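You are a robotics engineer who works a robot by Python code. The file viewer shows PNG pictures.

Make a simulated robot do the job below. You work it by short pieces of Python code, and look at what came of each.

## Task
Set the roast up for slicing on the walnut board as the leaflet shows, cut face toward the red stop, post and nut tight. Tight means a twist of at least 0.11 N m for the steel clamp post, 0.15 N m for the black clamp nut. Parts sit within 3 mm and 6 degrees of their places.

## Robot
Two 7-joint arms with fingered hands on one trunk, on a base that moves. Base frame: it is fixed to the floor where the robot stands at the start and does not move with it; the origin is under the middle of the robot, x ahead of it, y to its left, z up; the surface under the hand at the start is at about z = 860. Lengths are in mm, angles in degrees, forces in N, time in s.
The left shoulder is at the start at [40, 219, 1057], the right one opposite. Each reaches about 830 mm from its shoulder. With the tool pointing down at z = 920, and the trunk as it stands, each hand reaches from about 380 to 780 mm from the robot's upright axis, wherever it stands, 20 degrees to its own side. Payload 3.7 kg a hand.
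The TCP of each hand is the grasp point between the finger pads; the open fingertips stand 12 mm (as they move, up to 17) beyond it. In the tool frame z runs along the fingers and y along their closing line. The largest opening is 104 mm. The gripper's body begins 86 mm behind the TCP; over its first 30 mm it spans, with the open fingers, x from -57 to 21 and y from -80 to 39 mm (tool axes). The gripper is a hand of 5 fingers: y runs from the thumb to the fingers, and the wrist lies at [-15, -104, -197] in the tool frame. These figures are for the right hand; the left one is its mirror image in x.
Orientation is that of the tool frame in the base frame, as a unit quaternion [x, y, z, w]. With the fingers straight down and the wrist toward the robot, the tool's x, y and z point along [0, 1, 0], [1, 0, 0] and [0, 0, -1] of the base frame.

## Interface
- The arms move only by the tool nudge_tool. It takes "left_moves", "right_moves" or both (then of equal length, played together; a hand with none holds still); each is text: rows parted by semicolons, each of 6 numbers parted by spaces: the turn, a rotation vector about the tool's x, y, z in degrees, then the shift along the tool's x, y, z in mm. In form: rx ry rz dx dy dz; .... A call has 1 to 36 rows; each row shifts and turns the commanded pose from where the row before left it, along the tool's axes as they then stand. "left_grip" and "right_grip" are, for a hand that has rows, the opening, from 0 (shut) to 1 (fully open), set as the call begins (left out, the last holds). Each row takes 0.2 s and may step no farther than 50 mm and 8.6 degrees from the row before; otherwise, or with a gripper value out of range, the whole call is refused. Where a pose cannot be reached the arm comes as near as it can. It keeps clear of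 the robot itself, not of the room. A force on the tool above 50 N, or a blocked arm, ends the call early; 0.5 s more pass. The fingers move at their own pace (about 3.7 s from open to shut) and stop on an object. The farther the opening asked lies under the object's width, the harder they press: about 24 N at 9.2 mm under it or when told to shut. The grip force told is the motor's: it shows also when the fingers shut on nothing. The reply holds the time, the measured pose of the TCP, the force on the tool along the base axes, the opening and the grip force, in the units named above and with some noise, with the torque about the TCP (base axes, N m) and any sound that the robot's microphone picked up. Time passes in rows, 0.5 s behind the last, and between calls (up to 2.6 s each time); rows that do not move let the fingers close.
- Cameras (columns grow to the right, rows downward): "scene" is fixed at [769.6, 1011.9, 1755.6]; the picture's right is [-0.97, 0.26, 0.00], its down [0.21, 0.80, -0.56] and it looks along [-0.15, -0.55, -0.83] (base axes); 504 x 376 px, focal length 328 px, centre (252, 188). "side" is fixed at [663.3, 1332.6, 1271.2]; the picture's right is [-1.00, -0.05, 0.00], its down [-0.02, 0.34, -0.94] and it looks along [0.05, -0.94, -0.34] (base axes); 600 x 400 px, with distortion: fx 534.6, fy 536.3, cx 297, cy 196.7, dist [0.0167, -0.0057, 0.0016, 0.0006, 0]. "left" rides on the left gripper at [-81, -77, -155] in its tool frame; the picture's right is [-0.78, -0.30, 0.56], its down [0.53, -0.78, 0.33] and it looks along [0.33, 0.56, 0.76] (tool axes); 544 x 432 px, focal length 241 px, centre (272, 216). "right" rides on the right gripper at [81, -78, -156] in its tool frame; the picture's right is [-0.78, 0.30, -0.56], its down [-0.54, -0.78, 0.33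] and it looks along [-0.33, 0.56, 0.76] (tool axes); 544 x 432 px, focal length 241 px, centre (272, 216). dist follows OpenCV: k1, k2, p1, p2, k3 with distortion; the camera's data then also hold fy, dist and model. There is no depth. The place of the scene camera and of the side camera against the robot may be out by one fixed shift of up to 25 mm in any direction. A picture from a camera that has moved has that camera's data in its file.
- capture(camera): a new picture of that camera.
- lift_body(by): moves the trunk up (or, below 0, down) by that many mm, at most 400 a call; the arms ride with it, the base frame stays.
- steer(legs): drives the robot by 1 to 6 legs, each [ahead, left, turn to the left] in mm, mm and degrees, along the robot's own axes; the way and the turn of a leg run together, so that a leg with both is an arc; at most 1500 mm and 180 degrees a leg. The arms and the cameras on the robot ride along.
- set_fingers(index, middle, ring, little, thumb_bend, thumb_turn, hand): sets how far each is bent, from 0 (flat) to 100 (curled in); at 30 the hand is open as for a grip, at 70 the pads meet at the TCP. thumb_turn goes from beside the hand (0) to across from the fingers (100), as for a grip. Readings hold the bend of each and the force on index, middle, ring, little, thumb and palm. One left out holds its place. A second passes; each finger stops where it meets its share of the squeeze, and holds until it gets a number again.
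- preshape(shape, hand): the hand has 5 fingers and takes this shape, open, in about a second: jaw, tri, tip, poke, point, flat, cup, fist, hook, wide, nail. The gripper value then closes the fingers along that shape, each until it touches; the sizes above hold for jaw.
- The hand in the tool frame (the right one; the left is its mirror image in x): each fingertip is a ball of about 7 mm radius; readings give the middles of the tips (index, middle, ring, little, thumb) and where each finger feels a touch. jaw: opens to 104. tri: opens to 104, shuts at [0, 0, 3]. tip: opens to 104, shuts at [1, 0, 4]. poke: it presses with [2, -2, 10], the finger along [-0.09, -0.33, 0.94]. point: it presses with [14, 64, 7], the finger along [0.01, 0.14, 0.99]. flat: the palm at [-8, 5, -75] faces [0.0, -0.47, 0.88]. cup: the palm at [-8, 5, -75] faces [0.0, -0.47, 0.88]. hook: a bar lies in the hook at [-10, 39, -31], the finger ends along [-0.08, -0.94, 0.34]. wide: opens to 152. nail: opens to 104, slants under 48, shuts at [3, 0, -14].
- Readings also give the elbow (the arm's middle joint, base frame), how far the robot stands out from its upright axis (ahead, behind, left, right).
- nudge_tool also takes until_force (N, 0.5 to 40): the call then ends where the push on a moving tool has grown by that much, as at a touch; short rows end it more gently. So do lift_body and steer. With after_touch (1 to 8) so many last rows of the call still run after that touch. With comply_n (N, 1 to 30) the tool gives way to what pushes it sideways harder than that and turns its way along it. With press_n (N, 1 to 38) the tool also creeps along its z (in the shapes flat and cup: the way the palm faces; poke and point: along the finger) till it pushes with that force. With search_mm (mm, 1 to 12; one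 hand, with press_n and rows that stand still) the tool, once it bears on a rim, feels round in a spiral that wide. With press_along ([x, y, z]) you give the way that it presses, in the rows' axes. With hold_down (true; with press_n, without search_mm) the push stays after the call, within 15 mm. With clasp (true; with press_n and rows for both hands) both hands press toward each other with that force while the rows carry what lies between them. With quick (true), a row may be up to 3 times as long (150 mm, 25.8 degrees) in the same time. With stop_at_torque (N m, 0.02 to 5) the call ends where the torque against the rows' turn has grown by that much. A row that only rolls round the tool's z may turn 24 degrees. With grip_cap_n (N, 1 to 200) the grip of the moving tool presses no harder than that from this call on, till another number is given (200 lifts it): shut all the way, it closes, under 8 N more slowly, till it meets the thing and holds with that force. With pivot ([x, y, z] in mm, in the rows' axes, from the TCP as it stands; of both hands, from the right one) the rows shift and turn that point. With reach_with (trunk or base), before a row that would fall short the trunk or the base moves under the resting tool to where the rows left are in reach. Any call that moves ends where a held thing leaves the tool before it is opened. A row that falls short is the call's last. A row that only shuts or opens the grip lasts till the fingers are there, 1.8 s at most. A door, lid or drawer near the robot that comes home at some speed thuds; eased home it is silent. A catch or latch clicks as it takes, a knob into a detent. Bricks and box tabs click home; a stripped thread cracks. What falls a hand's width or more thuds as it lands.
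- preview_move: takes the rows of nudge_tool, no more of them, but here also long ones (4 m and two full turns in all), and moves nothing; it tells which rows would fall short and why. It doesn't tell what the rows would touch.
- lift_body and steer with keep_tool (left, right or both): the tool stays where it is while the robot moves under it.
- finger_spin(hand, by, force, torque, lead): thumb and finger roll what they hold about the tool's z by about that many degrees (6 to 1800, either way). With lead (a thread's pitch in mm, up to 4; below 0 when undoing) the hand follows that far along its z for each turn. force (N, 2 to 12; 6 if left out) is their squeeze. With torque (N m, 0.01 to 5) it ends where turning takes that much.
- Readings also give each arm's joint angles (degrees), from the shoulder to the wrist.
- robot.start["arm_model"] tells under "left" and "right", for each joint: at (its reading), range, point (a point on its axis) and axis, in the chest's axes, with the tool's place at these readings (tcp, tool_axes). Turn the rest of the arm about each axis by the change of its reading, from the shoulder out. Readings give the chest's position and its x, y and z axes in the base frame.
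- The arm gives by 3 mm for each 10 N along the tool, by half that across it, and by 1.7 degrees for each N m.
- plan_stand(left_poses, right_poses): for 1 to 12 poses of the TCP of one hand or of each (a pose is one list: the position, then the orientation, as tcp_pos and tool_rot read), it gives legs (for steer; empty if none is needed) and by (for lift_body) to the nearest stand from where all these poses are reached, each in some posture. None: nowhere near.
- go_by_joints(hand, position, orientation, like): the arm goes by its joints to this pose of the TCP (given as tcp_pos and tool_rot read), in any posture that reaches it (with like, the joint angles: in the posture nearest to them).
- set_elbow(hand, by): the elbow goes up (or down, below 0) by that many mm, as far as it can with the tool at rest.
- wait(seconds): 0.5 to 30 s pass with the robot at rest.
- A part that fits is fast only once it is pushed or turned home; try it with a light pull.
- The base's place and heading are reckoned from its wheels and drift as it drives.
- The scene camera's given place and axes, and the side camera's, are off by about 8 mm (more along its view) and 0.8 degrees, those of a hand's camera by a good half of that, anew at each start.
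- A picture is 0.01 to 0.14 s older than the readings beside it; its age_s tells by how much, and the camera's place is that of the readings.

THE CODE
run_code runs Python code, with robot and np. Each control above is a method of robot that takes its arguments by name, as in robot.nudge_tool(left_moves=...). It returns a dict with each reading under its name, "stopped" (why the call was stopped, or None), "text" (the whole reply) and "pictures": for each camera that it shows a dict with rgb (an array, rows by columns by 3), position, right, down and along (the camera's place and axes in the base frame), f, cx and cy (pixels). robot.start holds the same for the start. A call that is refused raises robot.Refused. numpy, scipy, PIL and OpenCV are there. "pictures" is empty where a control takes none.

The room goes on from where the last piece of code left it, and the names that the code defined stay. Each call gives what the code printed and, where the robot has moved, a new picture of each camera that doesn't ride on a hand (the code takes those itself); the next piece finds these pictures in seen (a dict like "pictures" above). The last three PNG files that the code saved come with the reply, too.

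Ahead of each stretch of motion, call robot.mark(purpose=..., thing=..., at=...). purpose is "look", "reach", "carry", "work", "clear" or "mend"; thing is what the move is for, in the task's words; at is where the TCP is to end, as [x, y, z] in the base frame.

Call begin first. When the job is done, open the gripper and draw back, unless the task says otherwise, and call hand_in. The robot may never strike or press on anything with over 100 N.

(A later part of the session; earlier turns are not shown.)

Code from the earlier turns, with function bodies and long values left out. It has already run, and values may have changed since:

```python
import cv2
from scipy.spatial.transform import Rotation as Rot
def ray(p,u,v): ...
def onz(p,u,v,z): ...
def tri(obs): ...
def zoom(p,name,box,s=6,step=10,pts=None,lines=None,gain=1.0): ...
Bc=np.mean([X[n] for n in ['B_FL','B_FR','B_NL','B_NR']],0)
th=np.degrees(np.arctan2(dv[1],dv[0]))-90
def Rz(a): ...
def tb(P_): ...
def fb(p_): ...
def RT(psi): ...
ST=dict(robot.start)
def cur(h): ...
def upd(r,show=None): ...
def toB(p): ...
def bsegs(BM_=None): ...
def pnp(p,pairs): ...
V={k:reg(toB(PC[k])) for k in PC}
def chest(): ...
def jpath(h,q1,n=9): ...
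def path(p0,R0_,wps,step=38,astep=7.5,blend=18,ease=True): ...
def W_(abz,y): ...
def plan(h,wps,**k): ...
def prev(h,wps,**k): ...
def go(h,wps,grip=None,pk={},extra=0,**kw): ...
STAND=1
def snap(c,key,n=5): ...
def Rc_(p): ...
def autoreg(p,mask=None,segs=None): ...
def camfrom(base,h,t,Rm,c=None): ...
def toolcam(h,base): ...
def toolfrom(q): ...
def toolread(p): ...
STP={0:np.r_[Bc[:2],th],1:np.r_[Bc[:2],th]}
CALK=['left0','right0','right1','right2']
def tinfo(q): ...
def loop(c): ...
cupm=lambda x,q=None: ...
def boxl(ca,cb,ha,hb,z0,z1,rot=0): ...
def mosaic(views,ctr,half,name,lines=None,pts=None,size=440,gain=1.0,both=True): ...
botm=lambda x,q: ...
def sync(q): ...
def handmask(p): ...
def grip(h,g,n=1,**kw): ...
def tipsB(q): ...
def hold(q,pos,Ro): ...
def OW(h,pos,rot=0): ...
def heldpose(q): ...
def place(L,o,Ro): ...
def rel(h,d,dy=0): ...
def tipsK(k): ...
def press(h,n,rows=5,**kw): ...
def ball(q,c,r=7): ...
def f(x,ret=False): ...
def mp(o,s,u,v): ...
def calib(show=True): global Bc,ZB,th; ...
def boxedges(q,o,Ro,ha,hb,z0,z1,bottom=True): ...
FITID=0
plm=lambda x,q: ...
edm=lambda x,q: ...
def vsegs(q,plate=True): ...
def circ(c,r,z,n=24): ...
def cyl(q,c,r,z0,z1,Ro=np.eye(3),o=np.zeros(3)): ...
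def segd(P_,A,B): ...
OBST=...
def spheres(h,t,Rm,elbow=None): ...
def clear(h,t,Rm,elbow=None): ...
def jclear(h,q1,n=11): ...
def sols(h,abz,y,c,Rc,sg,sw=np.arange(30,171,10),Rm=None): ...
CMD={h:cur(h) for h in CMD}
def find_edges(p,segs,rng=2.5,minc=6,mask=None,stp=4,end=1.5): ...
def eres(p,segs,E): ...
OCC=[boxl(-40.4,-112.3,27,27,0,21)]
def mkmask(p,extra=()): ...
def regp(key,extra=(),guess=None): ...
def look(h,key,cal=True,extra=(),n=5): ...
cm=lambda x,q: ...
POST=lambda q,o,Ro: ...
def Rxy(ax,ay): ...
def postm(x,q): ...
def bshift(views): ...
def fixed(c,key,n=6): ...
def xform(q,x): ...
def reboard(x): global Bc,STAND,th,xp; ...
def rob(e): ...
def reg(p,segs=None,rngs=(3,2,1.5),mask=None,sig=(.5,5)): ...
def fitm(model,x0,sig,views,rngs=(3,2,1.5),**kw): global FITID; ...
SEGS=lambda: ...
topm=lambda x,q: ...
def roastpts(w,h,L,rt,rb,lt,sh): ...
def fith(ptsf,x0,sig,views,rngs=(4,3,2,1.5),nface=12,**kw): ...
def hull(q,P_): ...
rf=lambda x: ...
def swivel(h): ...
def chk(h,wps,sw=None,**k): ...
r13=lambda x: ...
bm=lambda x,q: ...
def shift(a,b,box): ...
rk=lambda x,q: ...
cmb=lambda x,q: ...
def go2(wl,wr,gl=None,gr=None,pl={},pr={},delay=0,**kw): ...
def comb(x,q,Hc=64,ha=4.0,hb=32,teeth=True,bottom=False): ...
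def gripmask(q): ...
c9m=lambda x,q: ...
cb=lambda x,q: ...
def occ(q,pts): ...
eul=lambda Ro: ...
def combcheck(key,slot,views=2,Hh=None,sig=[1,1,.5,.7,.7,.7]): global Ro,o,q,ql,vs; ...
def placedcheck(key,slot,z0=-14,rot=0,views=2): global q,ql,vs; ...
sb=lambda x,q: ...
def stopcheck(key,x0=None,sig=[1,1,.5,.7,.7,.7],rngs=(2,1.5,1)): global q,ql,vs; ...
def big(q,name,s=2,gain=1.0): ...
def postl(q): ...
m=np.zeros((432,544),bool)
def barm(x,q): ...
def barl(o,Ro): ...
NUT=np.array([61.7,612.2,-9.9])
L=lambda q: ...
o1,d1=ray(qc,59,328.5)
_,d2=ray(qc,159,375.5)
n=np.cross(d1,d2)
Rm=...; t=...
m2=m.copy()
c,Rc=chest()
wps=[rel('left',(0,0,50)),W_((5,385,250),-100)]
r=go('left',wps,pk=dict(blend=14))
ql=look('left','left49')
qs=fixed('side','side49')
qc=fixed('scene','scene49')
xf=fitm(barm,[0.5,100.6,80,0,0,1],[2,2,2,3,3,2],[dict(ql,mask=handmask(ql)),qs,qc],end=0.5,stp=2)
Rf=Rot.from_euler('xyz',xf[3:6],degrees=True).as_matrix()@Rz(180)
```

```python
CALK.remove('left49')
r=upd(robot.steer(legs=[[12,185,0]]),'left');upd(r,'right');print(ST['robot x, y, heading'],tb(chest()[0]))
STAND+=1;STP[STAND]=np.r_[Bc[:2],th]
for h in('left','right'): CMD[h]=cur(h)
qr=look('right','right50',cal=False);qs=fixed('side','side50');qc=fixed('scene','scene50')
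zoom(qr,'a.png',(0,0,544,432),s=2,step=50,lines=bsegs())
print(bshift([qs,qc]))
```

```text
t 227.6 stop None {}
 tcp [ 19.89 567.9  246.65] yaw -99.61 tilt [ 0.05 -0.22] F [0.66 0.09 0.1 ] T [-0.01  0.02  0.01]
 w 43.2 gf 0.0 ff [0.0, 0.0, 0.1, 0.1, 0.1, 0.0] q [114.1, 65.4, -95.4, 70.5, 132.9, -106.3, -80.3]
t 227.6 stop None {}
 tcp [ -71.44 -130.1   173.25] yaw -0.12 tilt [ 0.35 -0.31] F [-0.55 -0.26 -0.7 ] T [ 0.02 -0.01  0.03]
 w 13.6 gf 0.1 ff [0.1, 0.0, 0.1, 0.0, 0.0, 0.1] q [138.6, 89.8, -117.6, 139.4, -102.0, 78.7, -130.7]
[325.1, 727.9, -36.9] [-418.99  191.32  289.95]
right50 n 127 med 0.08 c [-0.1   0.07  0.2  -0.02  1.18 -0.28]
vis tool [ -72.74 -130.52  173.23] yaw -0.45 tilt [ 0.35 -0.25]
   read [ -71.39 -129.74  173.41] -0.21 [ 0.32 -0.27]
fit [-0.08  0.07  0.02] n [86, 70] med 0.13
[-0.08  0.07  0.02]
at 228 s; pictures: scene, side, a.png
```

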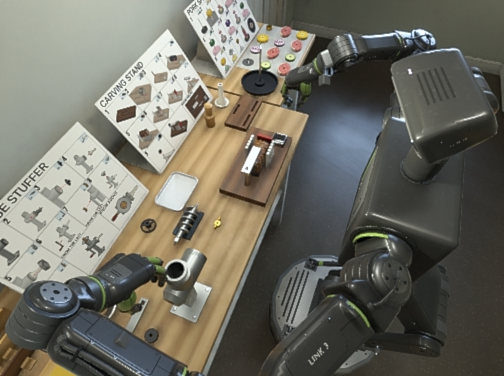

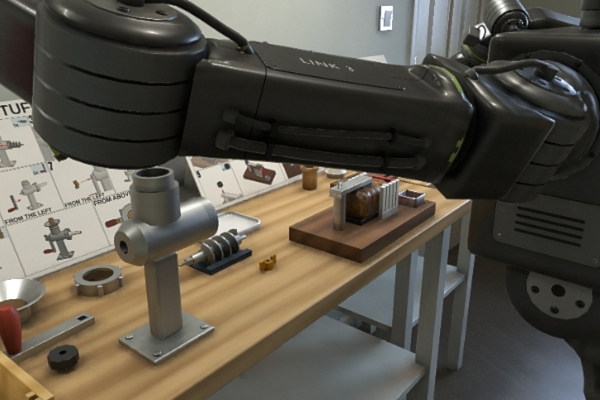

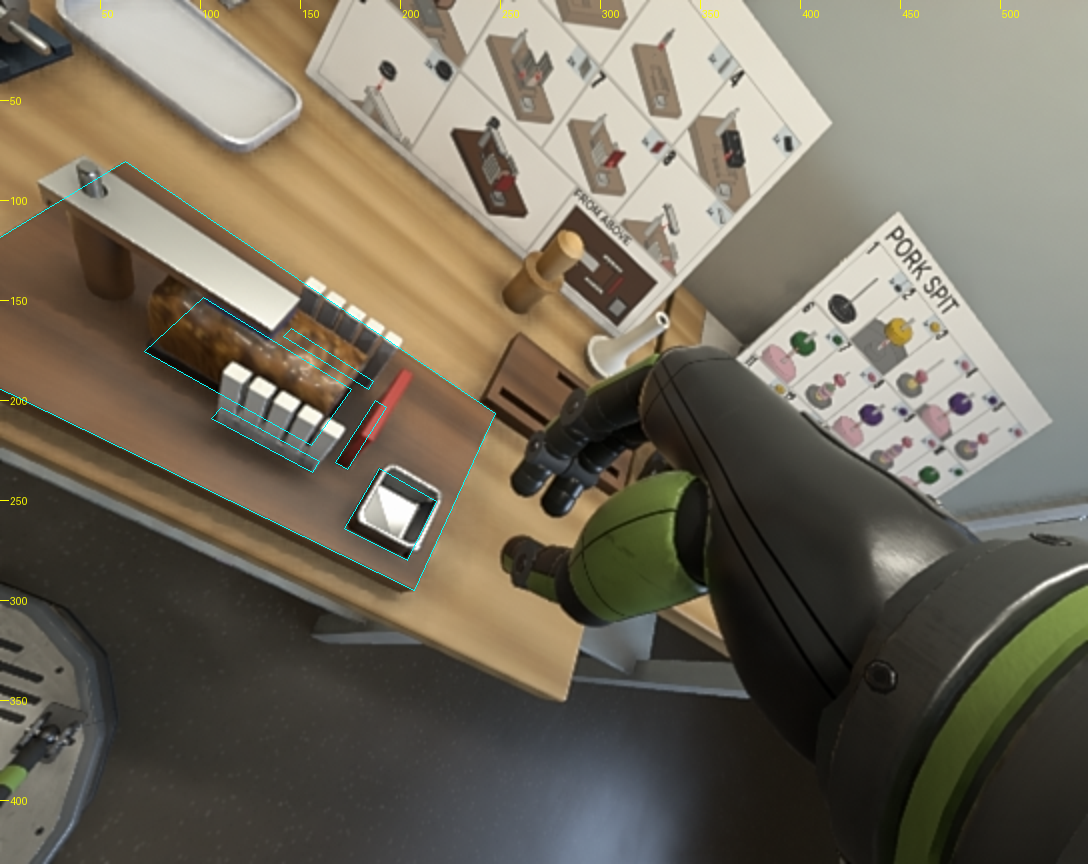

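```python
CALK.append('right50');calib(False)
for h in('left','right'): CMD[h]=cur(h)
wps=[W_((68,624,190),-100),W_((63,615,55),-100)]
chk('left',wps,step=30);r=prev('left',wps,step=30)
assert 'every row' in r['text']
r=go('left',wps,grip=52/104,pk=dict(step=30))
ql=look('left','left51',cal=False);qs=fixed('side','side51');qc=fixed('scene','scene51')
zoom(ql,'a.png',(0,0,544,432),s=2,step=50,lines=list(bsegs())+L(ql))
big(qs,'b.png')
```

```text
L [  0.27  -0.54   0.35  -0.21   0.61 -11.29] R [-0.21  0.27 -0.36  1.33 -1.43 -7.93] z 888.39 {0: array([561.2 , 330.17, -35.6 ]), 1: array([565.51, 332.32, -34.99]), 2: array([564.59, 333.4 , -34.66]), 3: array([565.42, 332.9 , -34.48])}
sw 83 [('hopper', 0, 16), ('hopper', 0, 17), ('hopper', 0, 28), ('barrel', 0, 38), ('barrel', 0, 24), ('barrel', 0, 10), ('barrel', 3, 4), ('barrel', 3, -5), ('barrel', 3, -4), ('barrel', 3, -1)] elbow end [-193.7   667.48  249.46]
every row is in reach
t 229.9 stop None {"left joints allow a turn about the tool's z of": [70.0, -260.0]}
 tcp [ 61.76 612.06  55.41] yaw -99.83 tilt [ 0.02 -0.11] F [-0.55 -0.26  0.  ] T [ 0.01 -0.01  0.  ]
 w 50.2 gf 0.0 ff [0.0, 0.1, 0.0, 0.0, 0.1, 0.1] q [90.0, 61.8, -98.0, 55.6, 130.4, -93.1, -105.4]
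 rows 10 meas-cmd [-1.24 -2.94  0.41] [-0.11 -0.02  0.17]
left51 n 11 med 0.05 c [ 0.02 -0.02 -0.01 -0.28 -0.2  -0.16]
vis tool [ 62.41 611.61  56.25] yaw -99.79 tilt [ 0.01 -0.21]
   read [ 62.37 611.85  55.86] -99.79 [ 0.01 -0.18]
at 230 s; pictures: scene, side, a.png, b.png
```

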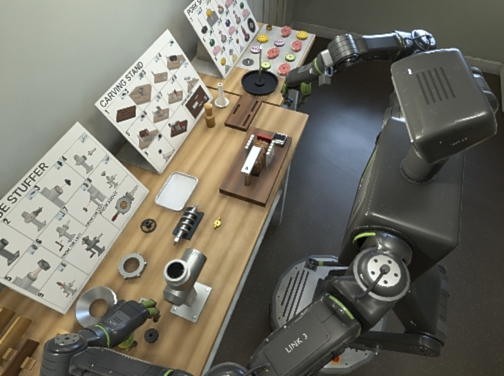

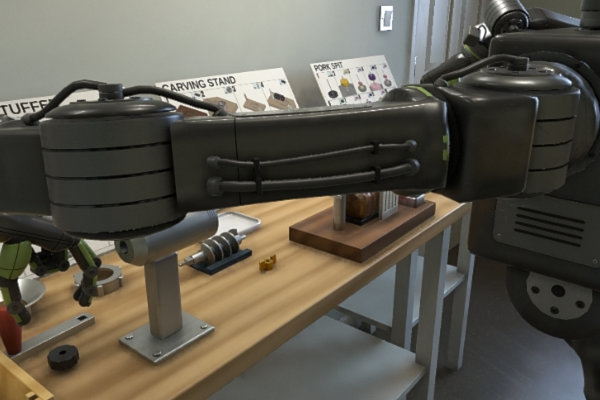

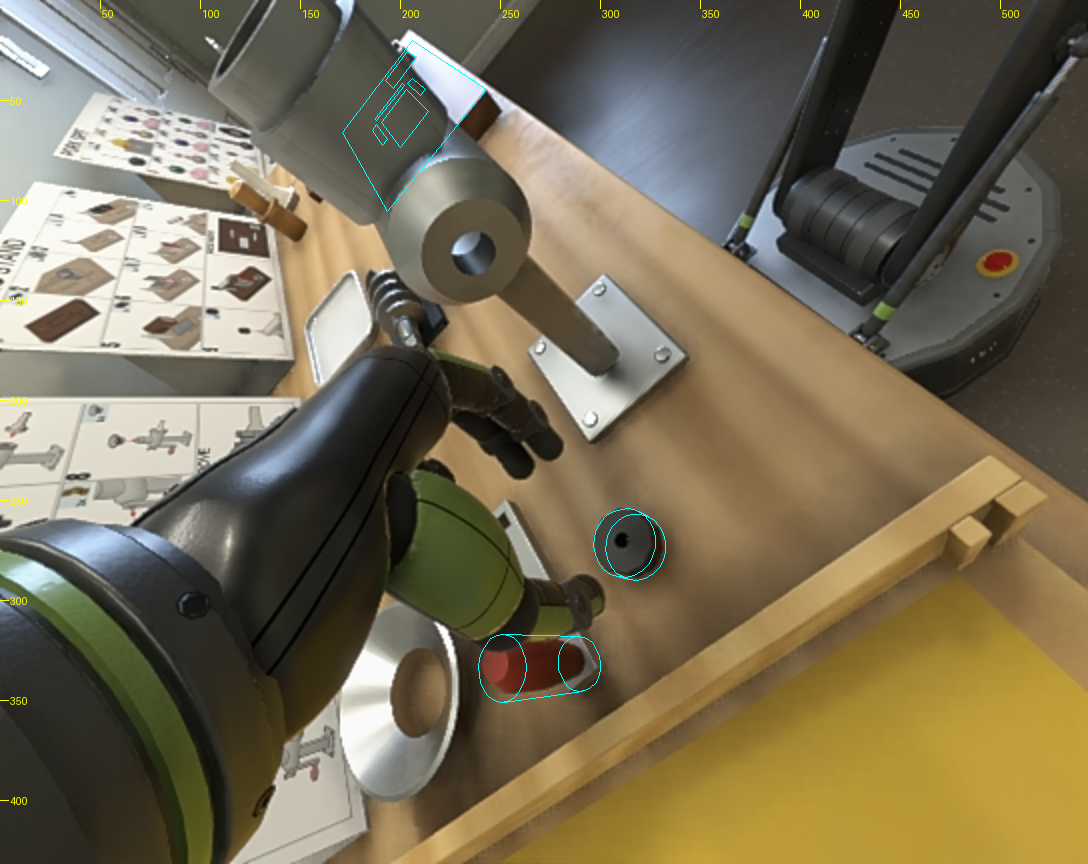

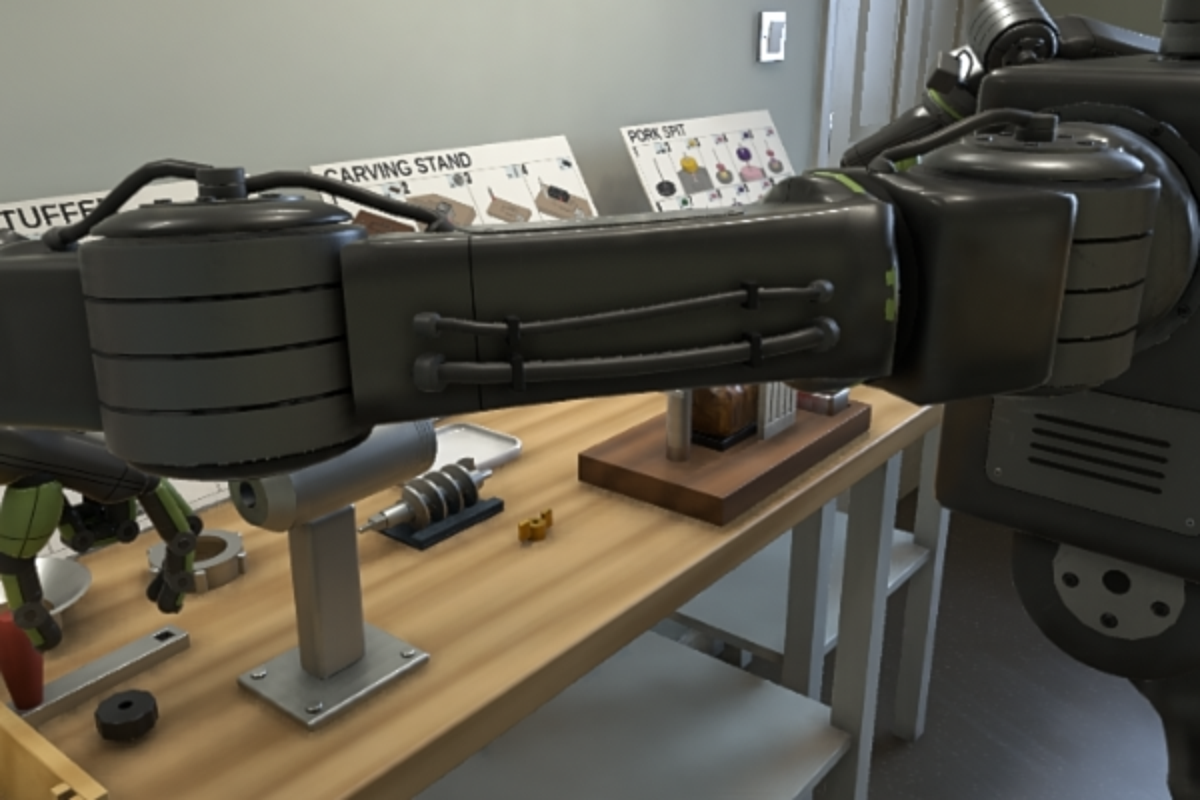

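```python
mosaic([qs,ql,qc],NUT+[0,0,-6],26,'a.png',lines=L,size=520,gain=1.8)
nf=fitm(cm,[63.5,612,-9.9,17],[3,3,.05,2],[dict(ql,mask=None)],end=0.3,stp=2)
nh=fitm(cm,[63.5,612,-9.9,4.2],[3,3,.05,2],[dict(ql,mask=None)],end=0.2,stp=1)
print(tipsB(ql))
mosaic([qs,qc],[70,620,35],60,'b.png',lines=L,pts=tipsB(ql),size=600,gain=1.5,both=False)
```

```text
fit [ 62.34 610.76  -9.9   16.96] n [36] med 0.28
fit [ 62.06 610.72  -9.9    4.05] n [12] med 0.08
[array([ 48.86, 580.14,  52.26]), array([ 65.83, 577.31,  52.68]), array([ 87.96, 615.31, 112.25]), array([100.18, 613.84, 118.45]), array([ 67.18, 645.17,  52.83])]
at 230 s; pictures: a.png, b.png
```

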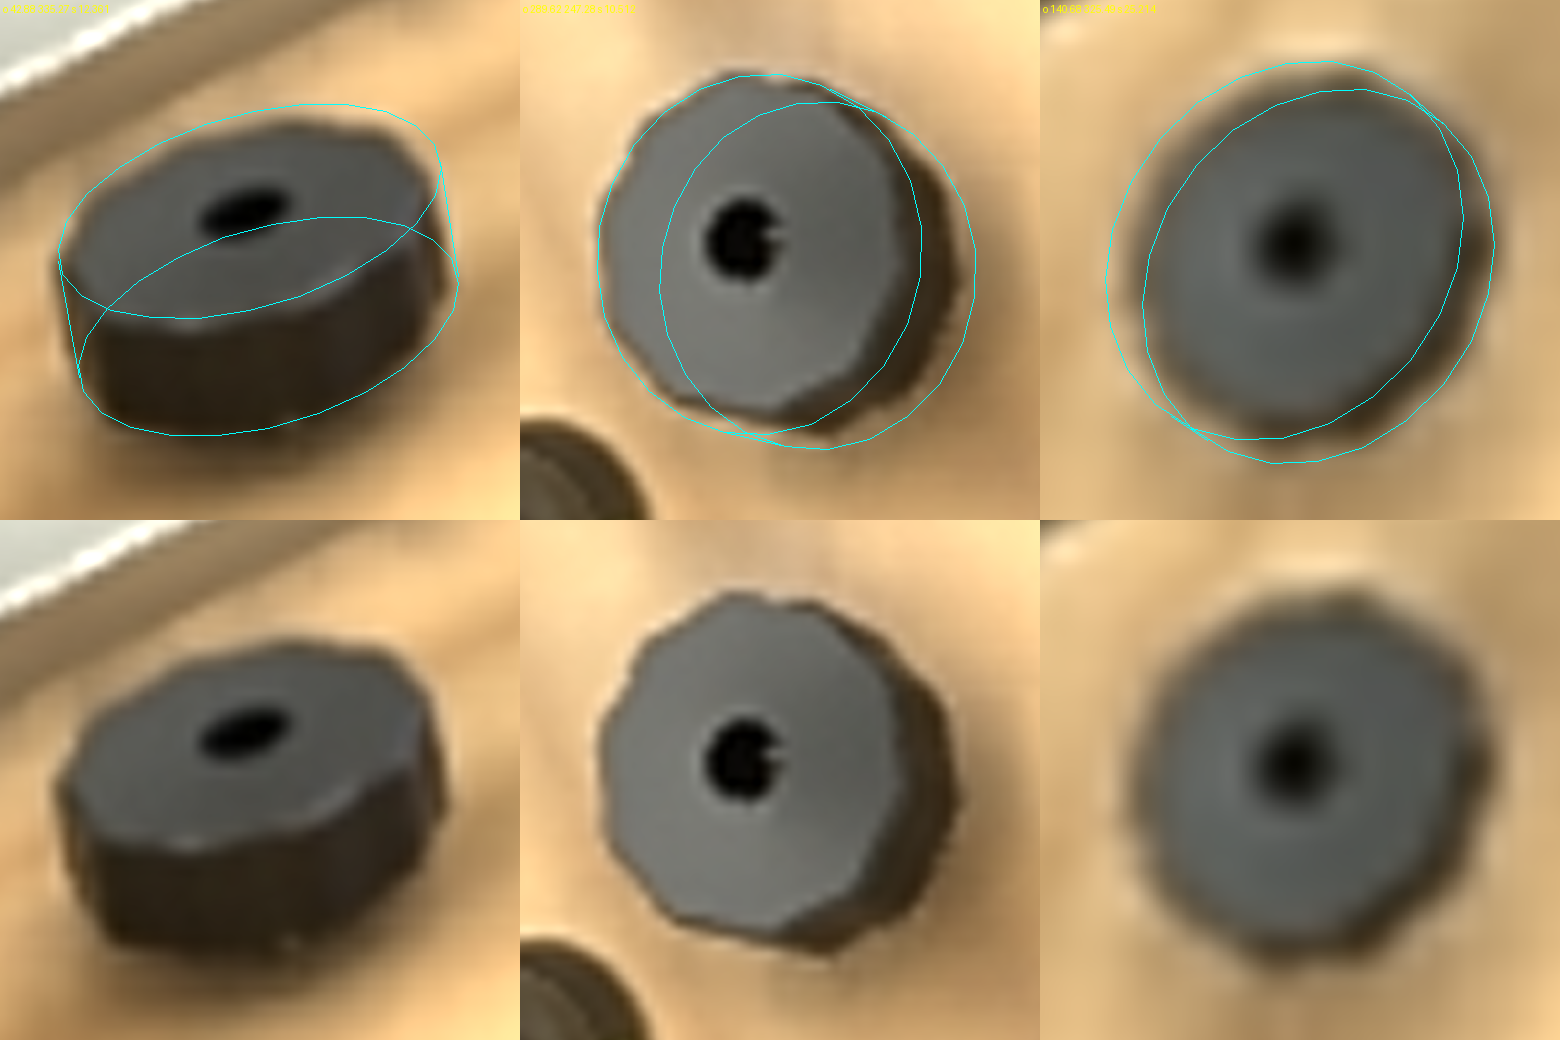

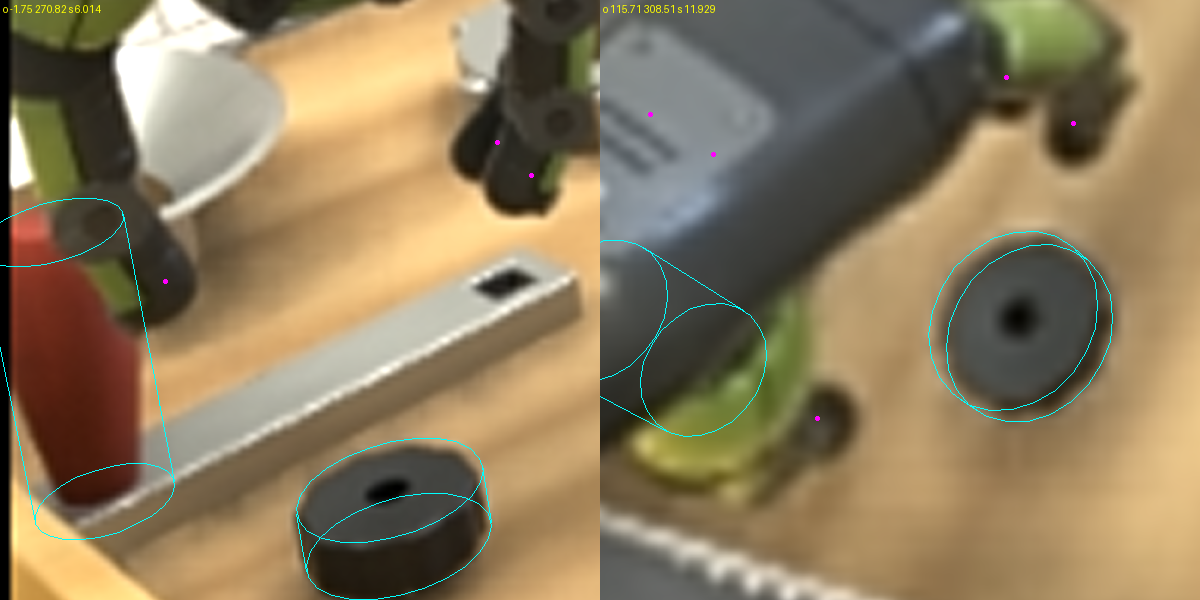

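```python
sync(ql)
r=go('left',[W_((62.0,610.8,2),-100)],pk=dict(step=20)) if False else None
r=go('left',[W_((62.0,610.7,-12.8),-100)],pk=dict(step=14),until_force=4)
print(ST['left_finger forces'])
ql=look('left','left52',cal=False);qs=fixed('side','side52');qc=fixed('scene','scene52')
nh2=fitm(cm,[62.1,610.7,-9.9,4.1],[3,3,.05,2],[dict(ql,mask=None)],end=0.2,stp=1)
t,Rm=toolfrom(ql);print('nut in tool',Rm.T@(nh2[:3]-t))
mosaic([qs,ql,qc],NUT+[0,0,0],50,'a.png',lines=L,pts=tipsB(ql),size=520,gain=1.6)
```

```text
t 233.0 stop None {"left joints allow a turn about the tool's z of": [70.0, -80.0]}
 tcp [ 64.6  613.41 -13.19] yaw -100.08 tilt [-0.02  0.11] F [0.03 0.14 0.9 ] T [ 0.03 -0.01 -0.03]
 w 50.2 gf 0.1 ff [0.1, 0.0, 0.0, 0.1, 0.1, 0.0] q [81.5, 58.8, -99.0, 51.0, 132.1, -87.3, -112.2]
 rows 7 meas-cmd [ 2.6   2.71 -0.39] [ 0.11  0.02 -0.08]
[0.1, 0.0, 0.0, 0.1, 0.1, 0.0]
left52 n 14 med 0.08 c [ 0.03 -0.01  0.01 -0.01 -0.29 -0.19]
vis tool [ 64.02 612.43 -11.81] yaw -100.12 tilt [-0.1   0.04]
   read [ 64.29 612.61 -12.09] -100.09 [-0.1   0.06]
fit [ 64.01 610.7   -9.9    4.27] n [19] med 0.05
nut in tool [ 0.29  1.71 -1.91]
at 233 s; pictures: scene, side, a.png
```

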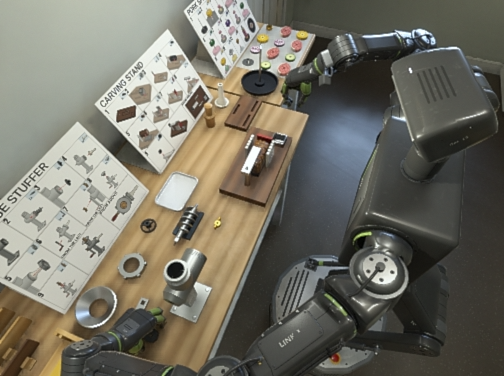

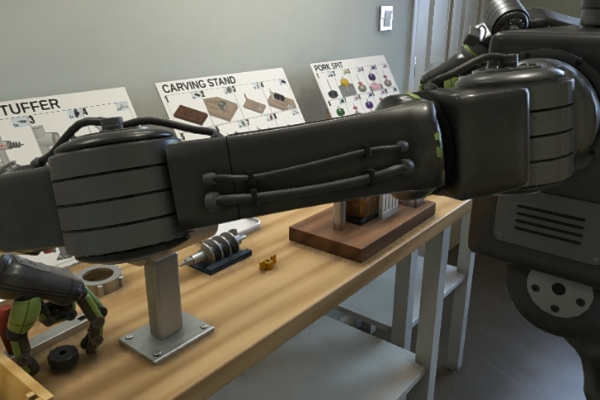

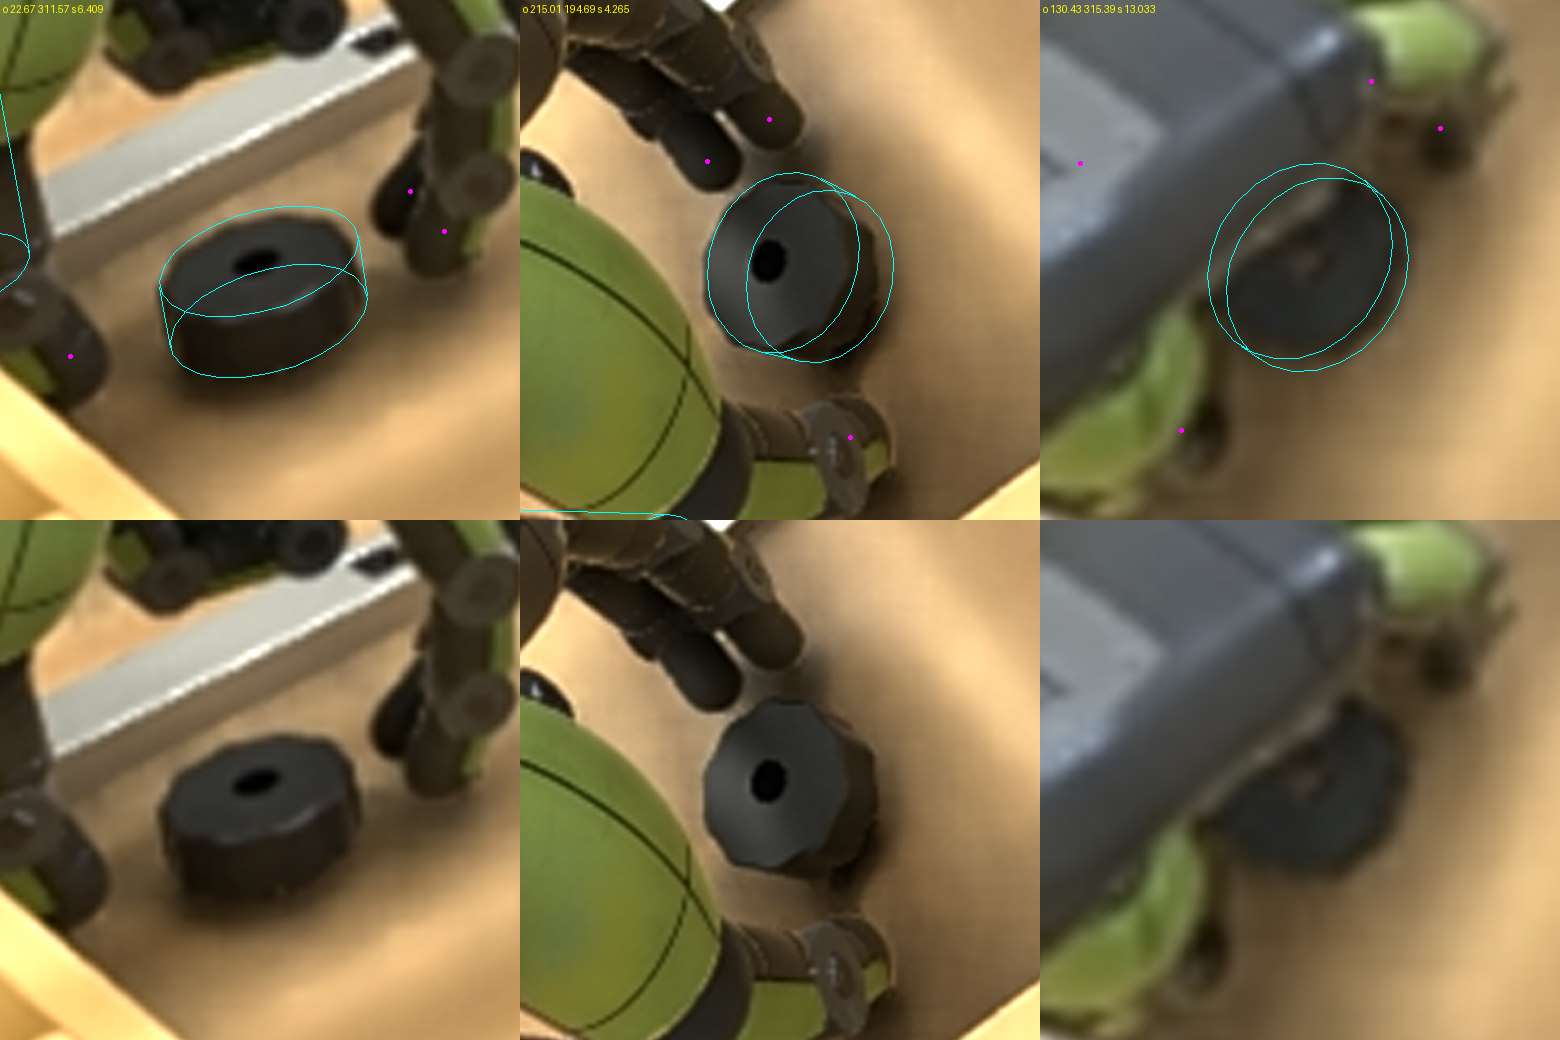

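```python
r=grip('left',0.15,1,grip_cap_n=14);print(ST['left_touch'])
ql=look('left','left53',cal=False);qs=fixed('side','side53');qc=fixed('scene','scene53')
mosaic([qs,ql,qc],NUT+[0,0,0],45,'a.png',pts=tipsB(ql),size=520,gain=1.8,both=False)
```

```text
t 234.3 stop None {'left_mean force': [0.16, 0.02, 0.08], 'left_touch': [[-6.3, 16.8, 2.3], [7.7, 17.2, 2.4], None, None, [-0.8, -15.2, 1.7]], 'right_mean force': [0.2, 0.05, 0.12], "left joints allow a turn about the tool's z of": [70.0, -80.0]}
 tcp [ 64.35 613.6  -13.09] yaw -100.08 tilt [-0.02  0.11] F [-0.03 -0.14  0.5 ] T [-0.02  0.02 -0.02]
 w 30.4 gf 14.1 ff [5.3, 5.0, 0.0, 0.0, 11.5, 0.0] q [81.5, 58.9, -99.0, 51.1, 132.1, -87.3, -112.2]
 tips [[-9.3, 21.2, 3.6], [8.5, 20.8, 2.8], [24.7, -6.6, -60.3], [36.1, -8.1, -67.3], [-0.1, -20.3, 2.2]]
[[-6.3, 16.8, 2.3], [7.7, 17.2, 2.4], None, None, [-0.8, -15.2, 1.7]]
left53 n 12 med 0.04 c [ 0.02 -0.01  0.    0.03 -0.13 -0.13]
vis tool [ 63.86 612.68 -11.85] yaw -100.10 tilt [-0.11  0.05]
   read [ 64.02 612.75 -12.01] -100.09 [-0.11  0.07]
at 234 s; pictures: scene, side, a.png
```

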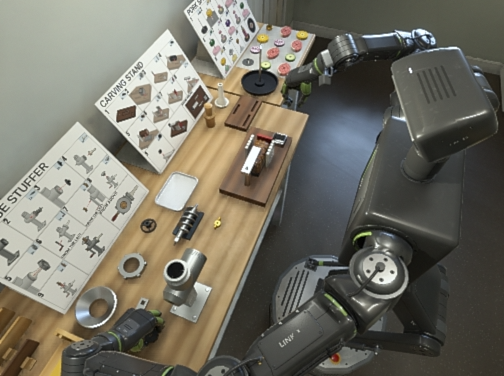

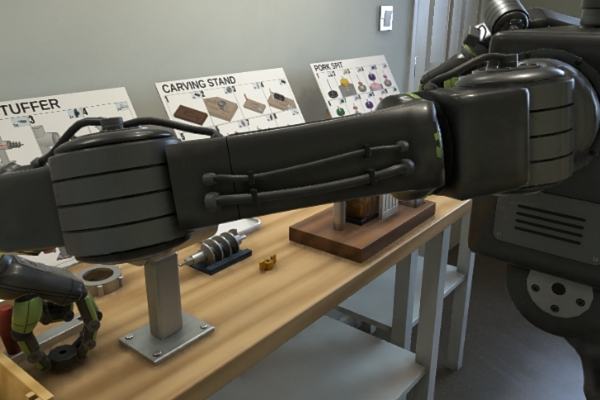

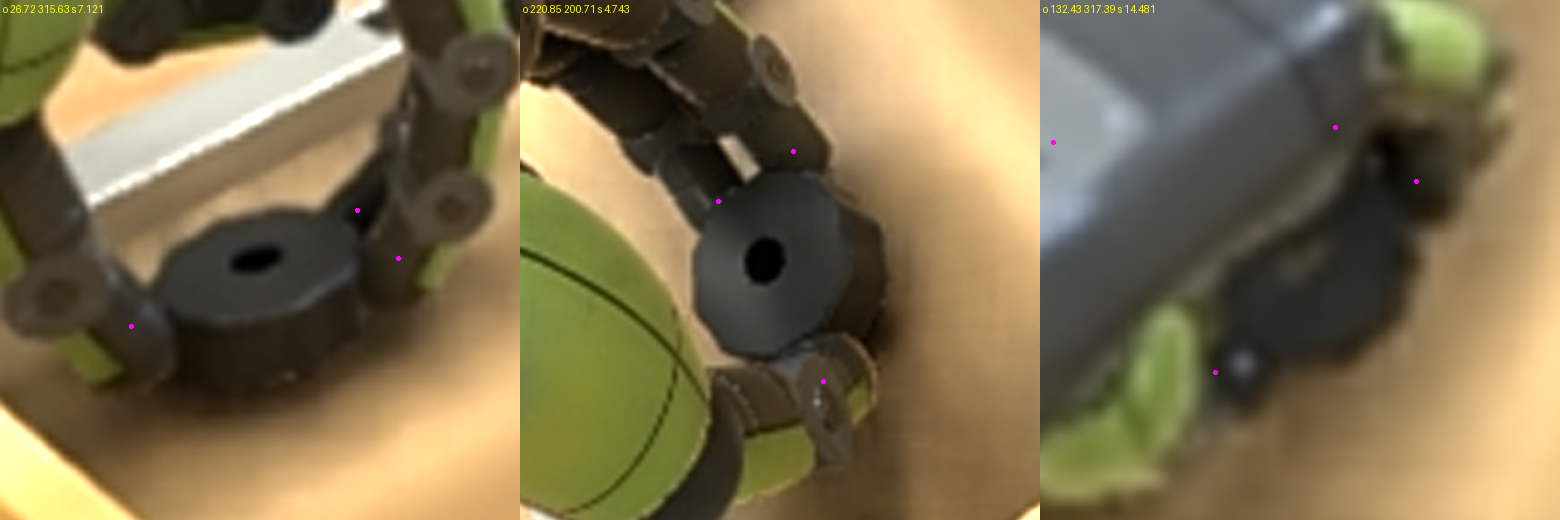

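```python
OBST['barrel']=([12,450,120],[12,520,120],32)
sync(ql)
c,Rc=chest()
for y in(10,0,-10,-30,-60,-90,-120,-150,-170):
    print(y,[(int(s[0]),np.round(s[1]).astype(int).tolist()) for s in sols('left',(0,100.6,100),y,c,Rc,-1) if s[0] in(80,100)])
wps=[rel('left',(0,1,45)),W_((68,624,185),-100),W_((50,570,256),-88),W_((20,400,250),-58),W_((0,100.6,150),-8),W_((0,100.6,124),-8)]
chk('left',wps);r=prev('left',wps);print(len(plan('left',wps)))
```

```text
10 [(100, [98, 2, -96, 104, 62, -98, 114])]
0 [(80, [83, 5, -82, 107, 48, -105, 96]), (100, [98, 5, -96, 107, 60, -92, 105])]
-10 [(80, [82, 8, -82, 110, 48, -99, 87]), (100, [98, 9, -97, 110, 59, -85, 97])]
-30 [(80, [82, 15, -81, 112, 51, -85, 67]), (100, [99, 15, -98, 112, 59, -71, 77])]
-60 [(80, [82, 21, -80, 108, 67, -66, 31]), (100, [99, 21, -99, 108, 74, -51, 37])]
-90 [(80, [83, 20, -80, 97, 92, -62, -14]), (100, [98, 20, -99, 97, 107, -47, -17])]
-120 [(80, [84, 13, -80, 81, 112, -74, -53]), (100, [97, 13, -99, 81, 130, -62, -61])]
-150 [(80, [85, 3, -81, 64, 119, -93, -84]), (100, [96, 3, -98, 64, 136, -85, -91])]
-170 [(80, [86, -5, -81, 53, 117, -106, -103]), (100, [95, -5, -98, 53, 134, -99, -109])]
sw 104 [('box', 1, 6), ('box', 1, 6), ('barrel', 3, 9), ('barrel', 3, 20), ('barrel', 0, 31), ('hopper', 3, 41), ('hopper', 0, 32), ('hopper', 0, 34), ('hopper', 0, 35), ('hopper', 0, 42), ('hopper', 1, 25), ('hopper', 1, 23), ('hopper', 1, 40), ('hopper', 1, 65), ('barrel', 1, 95), ('barrel', 1, 117), ('barrel', 1, 146), ('post', 0, 125), ('post', 0, 99), ('post', 0, 76), ('post', 0, 59), ('post', 0, 45), ('post', 1, 38)] elbow end [-58.68 419.07 348.95]
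every row is in reach
23
at 234 s; pictures: scene, side
```

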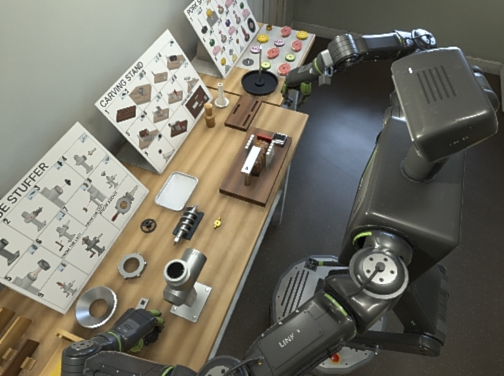

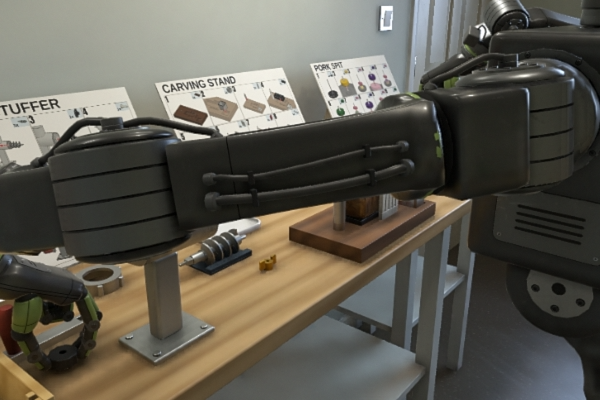

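```python
chk('left',wps,sw=80)
robot.mark(purpose='carry',thing='black clamp nut',at=list(fb((0,100.6,100))))
r=go('left',wps,pk=dict(step=34))
print(ST['left_touch'],'elbow',tb(ST['left_elbow']),swivel('left'))
ex=[boxl(0,100,22,22,80,132)]
ql=look('left','left54',extra=ex);qr=look('right','right54',extra=[boxl(0,100,60,60,80,200)]);qs=fixed('side','side54');qc=fixed('scene','scene54')
mosaic([qs,ql,qr],[0,100,108],42,'a.png',lines=postl,pts=tipsB(ql),size=520,gain=1.6)
```

```text
sw 80 [('box', 1, 6), ('box', 1, 6), ('barrel', 3, 9), ('barrel', 3, 20), ('barrel', 0, 31), ('hopper', 3, 41), ('hopper', 0, 32), ('hopper', 0, 34), ('hopper', 0, 35), ('hopper', 0, 42), ('hopper', 1, 25), ('hopper', 1, 23), ('hopper', 1, 40), ('hopper', 1, 65), ('barrel', 1, 95), ('barrel', 1, 117), ('hopper', 13, 104), ('hopper', 14, 83), ('hopper', 14, 53), ('hopper', 14, 41), ('hopper', 14, 47), ('post', 0, 45), ('post', 1, 38)] elbow end [-54.45 414.62 267.06]
t 240.6 stop None {'left_touch': [[-6.3, 16.8, 3.9], [6.4, 16.8, 4.3], None, None, [-1.2, -14.3, 2.7]], "left joints allow a turn about the tool's z of": [230.0, -110.0]}
 tcp [ -2.07  99.62 120.61] yaw -8.09 tilt [0.08 0.35] F [-0.13 -0.33 -0.5 ] T [-0.   -0.01  0.02]
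 w 28.6 gf 13.7 ff [6.6, 5.8, 0.0, 0.0, 12.0, 0.1] q [117.0, 4.7, -109.0, 109.6, 72.4, -71.9, 104.0]
 rows 26 meas-cmd [-2.07 -0.98 -3.39] [ 0.35 -0.08 -0.09]
[[-6.3, 16.8, 3.9], [6.4, 16.8, 4.3], None, None, [-1.2, -14.3, 2.7]] elbow [-81.77 403.48 425.61] 122
left54 n 122 med 0.08 c [-0.02 -0.12 -0.01  0.21  0.96  0.84]
vis tool [ -1.54 101.15 120.76] yaw -8.02 tilt [0.18 0.44]
   read [ -1.41 100.12 121.61] -8.07 [0.11 0.35]
right54 n 101 med 0.05 c [ 0.01 -0.02  0.04 -1.   -1.04  1.46]
vis tool [ -72.66 -133.09  173.11] yaw -0.48 tilt [ 0.32 -0.05]
   read [ -74.   -134.01  174.49] -0.46 [ 0.31 -0.09]
at 241 s; pictures: scene, side, a.png
```

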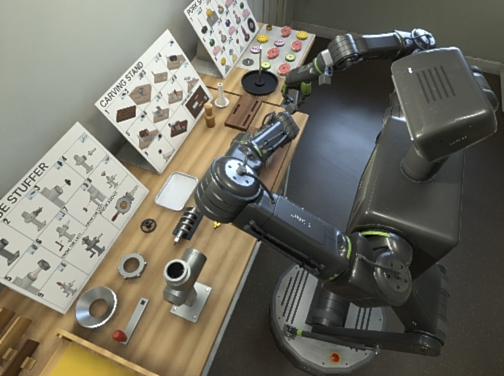

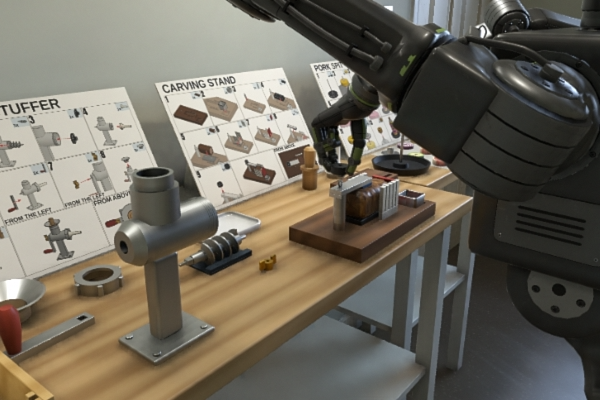

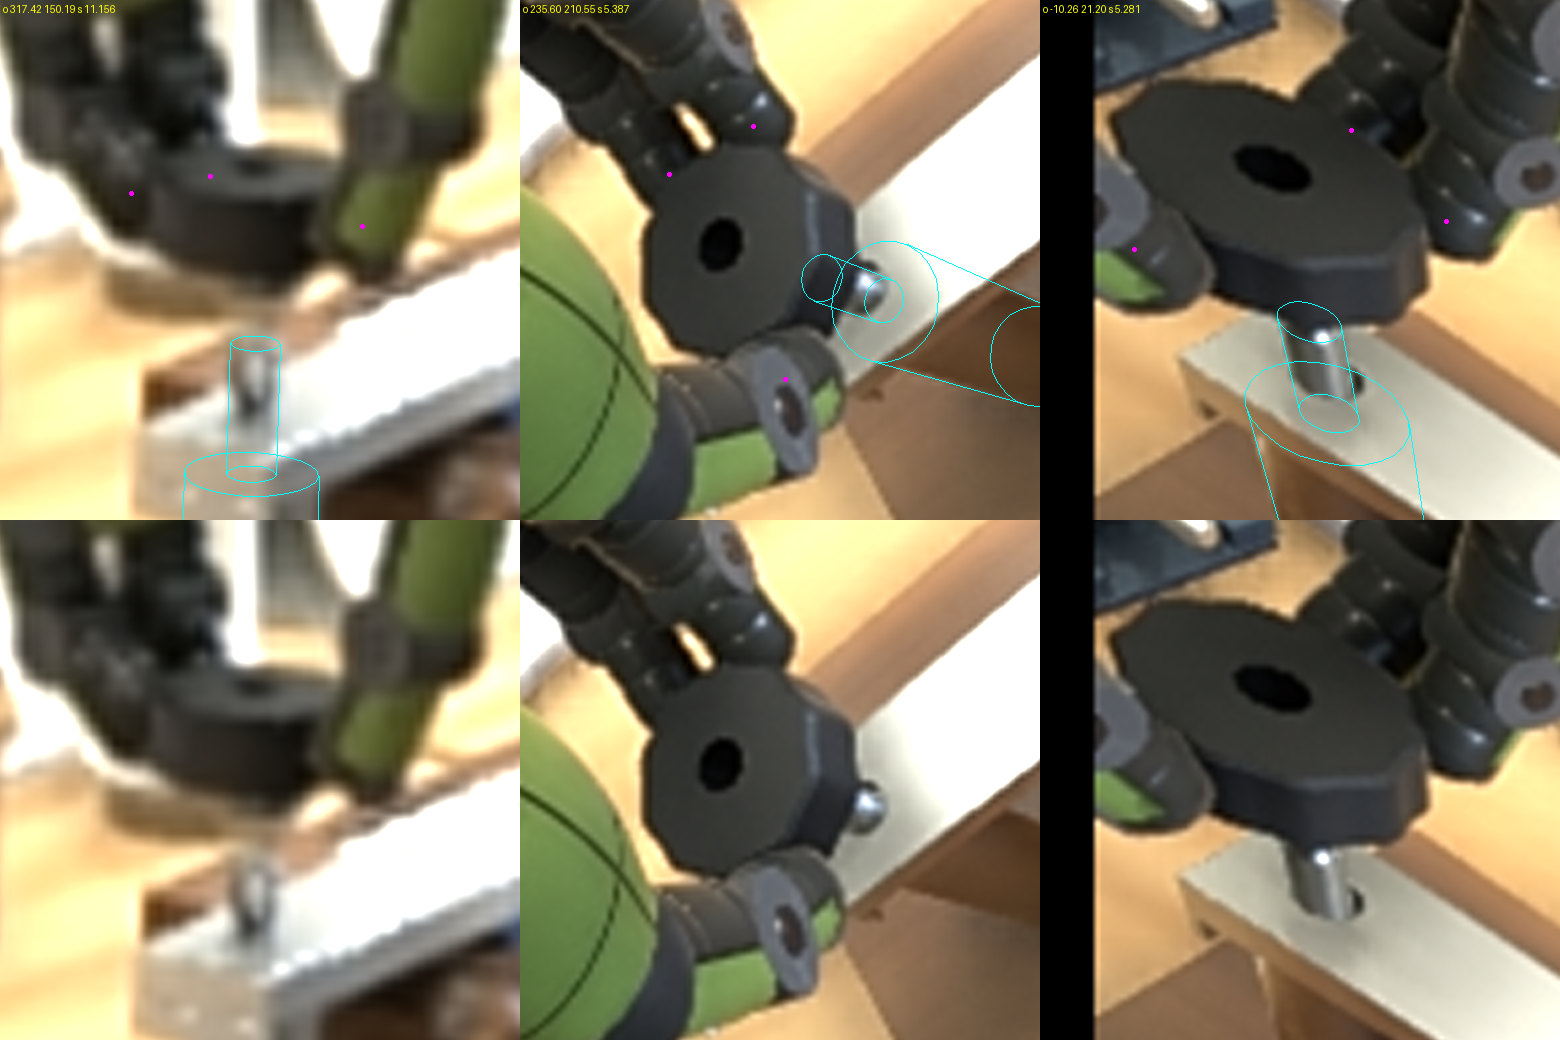

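```python
Lp=lambda u,v:(ql,*mp((235.60,210.55),5.387,u-520,v));Rp=lambda u,v:(qr,*mp((-10.26,21.20),5.281,u-1040,v));Sp=lambda u,v:(qs,*mp((317.42,150.19),11.156,u,v))
X_,e=tri([Lp(721,244),Rp(1273,168),Sp(248,168)]);print(X_,e)
for p_ in[Lp(805,193),Lp(808,268),Lp(777,330),Lp(718,357),Lp(665,342),Lp(645,232),Rp(1419,222),Rp(1387,263),Rp(1303,263),Rp(1210,228),Rp(1112,117),Rp(1145,82),Rp(1225,84)]:
    d=onz(*p_,X_[2])-X_;print(p_[0]['cam'],round(np.hypot(*d[:2]),1),round(np.degrees(np.arctan2(d[1],d[0])),1),round(np.degrees(np.arctan2(d[1],d[0]))%36,1))
```

```text
[  0.95 101.81 123.21] [array([-1. , -0.2]), array([0.4, 0.4]), array([0.3, 0.2])]
left 17.0 -101.5 6.5
left 17.5 -139.7 4.3
left 18.1 -172.2 7.8
left 17.3 152.3 8.3
left 17.0 117.0 9.0
left 14.3 45.6 9.6
right 16.7 -62.9 9.1
right 17.8 -98.4 9.6
right 16.8 -132.7 11.3
right 15.7 -169.0 11.0
right 17.0 121.0 13.0
right 17.1 90.9 18.9
right 15.1 58.3 22.3
at 241 s; pictures: none, as the robot has not moved
```

```python
def nutR(x): return Rxy(x[3],x[4])@Rz(x[5])
def nutm(x,q):
    # x: top centre, tilt x,y, spin, R, thickness, hole r
    Ro=nutR(x);o=x[:3];R_=x[6];T=x[7];ch=0.6
    top=np.array(circ((0,0),R_-.3,-.2,10))@Ro.T+o;bot=np.array(circ((0,0),R_-.2,-T+.3,10))@Ro.T+o;tp2=np.array(circ((0,0),R_,-ch,10))@Ro.T+o
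    vis=q.setdefault('_vis',{}).setdefault(('nut',FITID),[(q['position']-top[i])@(Ro@Rz(36*i+18)@[1,0,0])>0 for i in range(10)])
    S=[(top[i],top[i+1]) for i in range(10) if not vis[i]]+[(tp2[i],tp2[i+1]) for i in range(10) if vis[i]]+[(bot[i],bot[i+1]) for i in range(10) if vis[i]]+[(tp2[i],bot[i]) for i in range(10) if vis[i]!=vis[i-1]]
    if 'cam' in q and q['cam'] in('left','right'): S+=list(loop(np.array(circ((0,0),x[8],0,10))@Ro.T+o))
    return np.array(S)
def gam(q,mask=None): return dict(q,rgb=255*(np.clip(q['rgb'],0,255)/255.)**.8*1.5,mask=mask)
def pmask(q,o,s,polys,off=0):
    mm=np.zeros(q['rgb'].shape[:2],np.uint8)
    for P_ in polys: cv2.fillPoly(mm,[np.round([mp(o,s,u-off,v) for u,v in P_]).astype(np.int32)],1)
    return mm>0
mL=pmask(ql,(235.60,210.55),5.387,[[(640,225),(665,228),(790,158),(800,100),(600,100)],[(640,345),(720,345),(790,318),(845,335),(845,500),(600,500)]],520)
mR=pmask(qr,(-10.26,21.20),5.281,[[(1090,140),(1225,255),(1220,310),(1090,320)],[(1290,110),(1420,225),(1440,255),(1560,255),(1560,0),(1300,0)]],1040)
mS=pmask(qs,(317.42,150.19),11.156,[[(0,0),(222,0),(222,160),(160,175),(160,260),(0,260)],[(315,100),(500,100),(500,300),(315,300)],[(100,255),(400,255),(400,330),(100,330)]],0)
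vs=[gam(ql,mL),gam(qr,mR),gam(qs,mS)]
xn=fitm(nutm,[0.9,101.8,123.5,0,0,9,17,12,4.2],[3,3,3,10,10,10,1,2,1],vs,rngs=(3,2,1.5,1.2),end=0.4,stp=2,minc=4)
xn=fitm(nutm,xn,[3,3,3,10,10,10,1,2,1],vs,rngs=(1.5,1.2),end=0.4,stp=2,minc=4)
for v in vs[:2]: fitm(nutm,xn,[3,3,.01,10,10,10,.2,.2,.2],[v],rngs=(1.5,1.2),end=0.4,stp=2,minc=4)
mosaic([qs,ql,qr],[0,100,115],30,'a.png',lines=lambda q:nutm(xn,q),size=520,gain=2.2)
```

```text
fit [ -1.53  99.69 125.98   0.07   1.64   9.89  17.29  12.75   4.18] n [47, 66, 2] med 0.16
fit [ -1.64  99.59 126.14   0.05   1.61   9.9   17.27  12.76   4.17] n [47, 66, 1] med 0.14
fit [ -1.93  99.62 126.14   0.     2.1   10.32  17.17  12.73   4.19] n [45] med 0.11
fit [ -1.49  99.57 126.14   0.09   1.7    9.85  17.33  12.75   4.19] n [68] med 0.16
at 241 s; pictures: a.png
```

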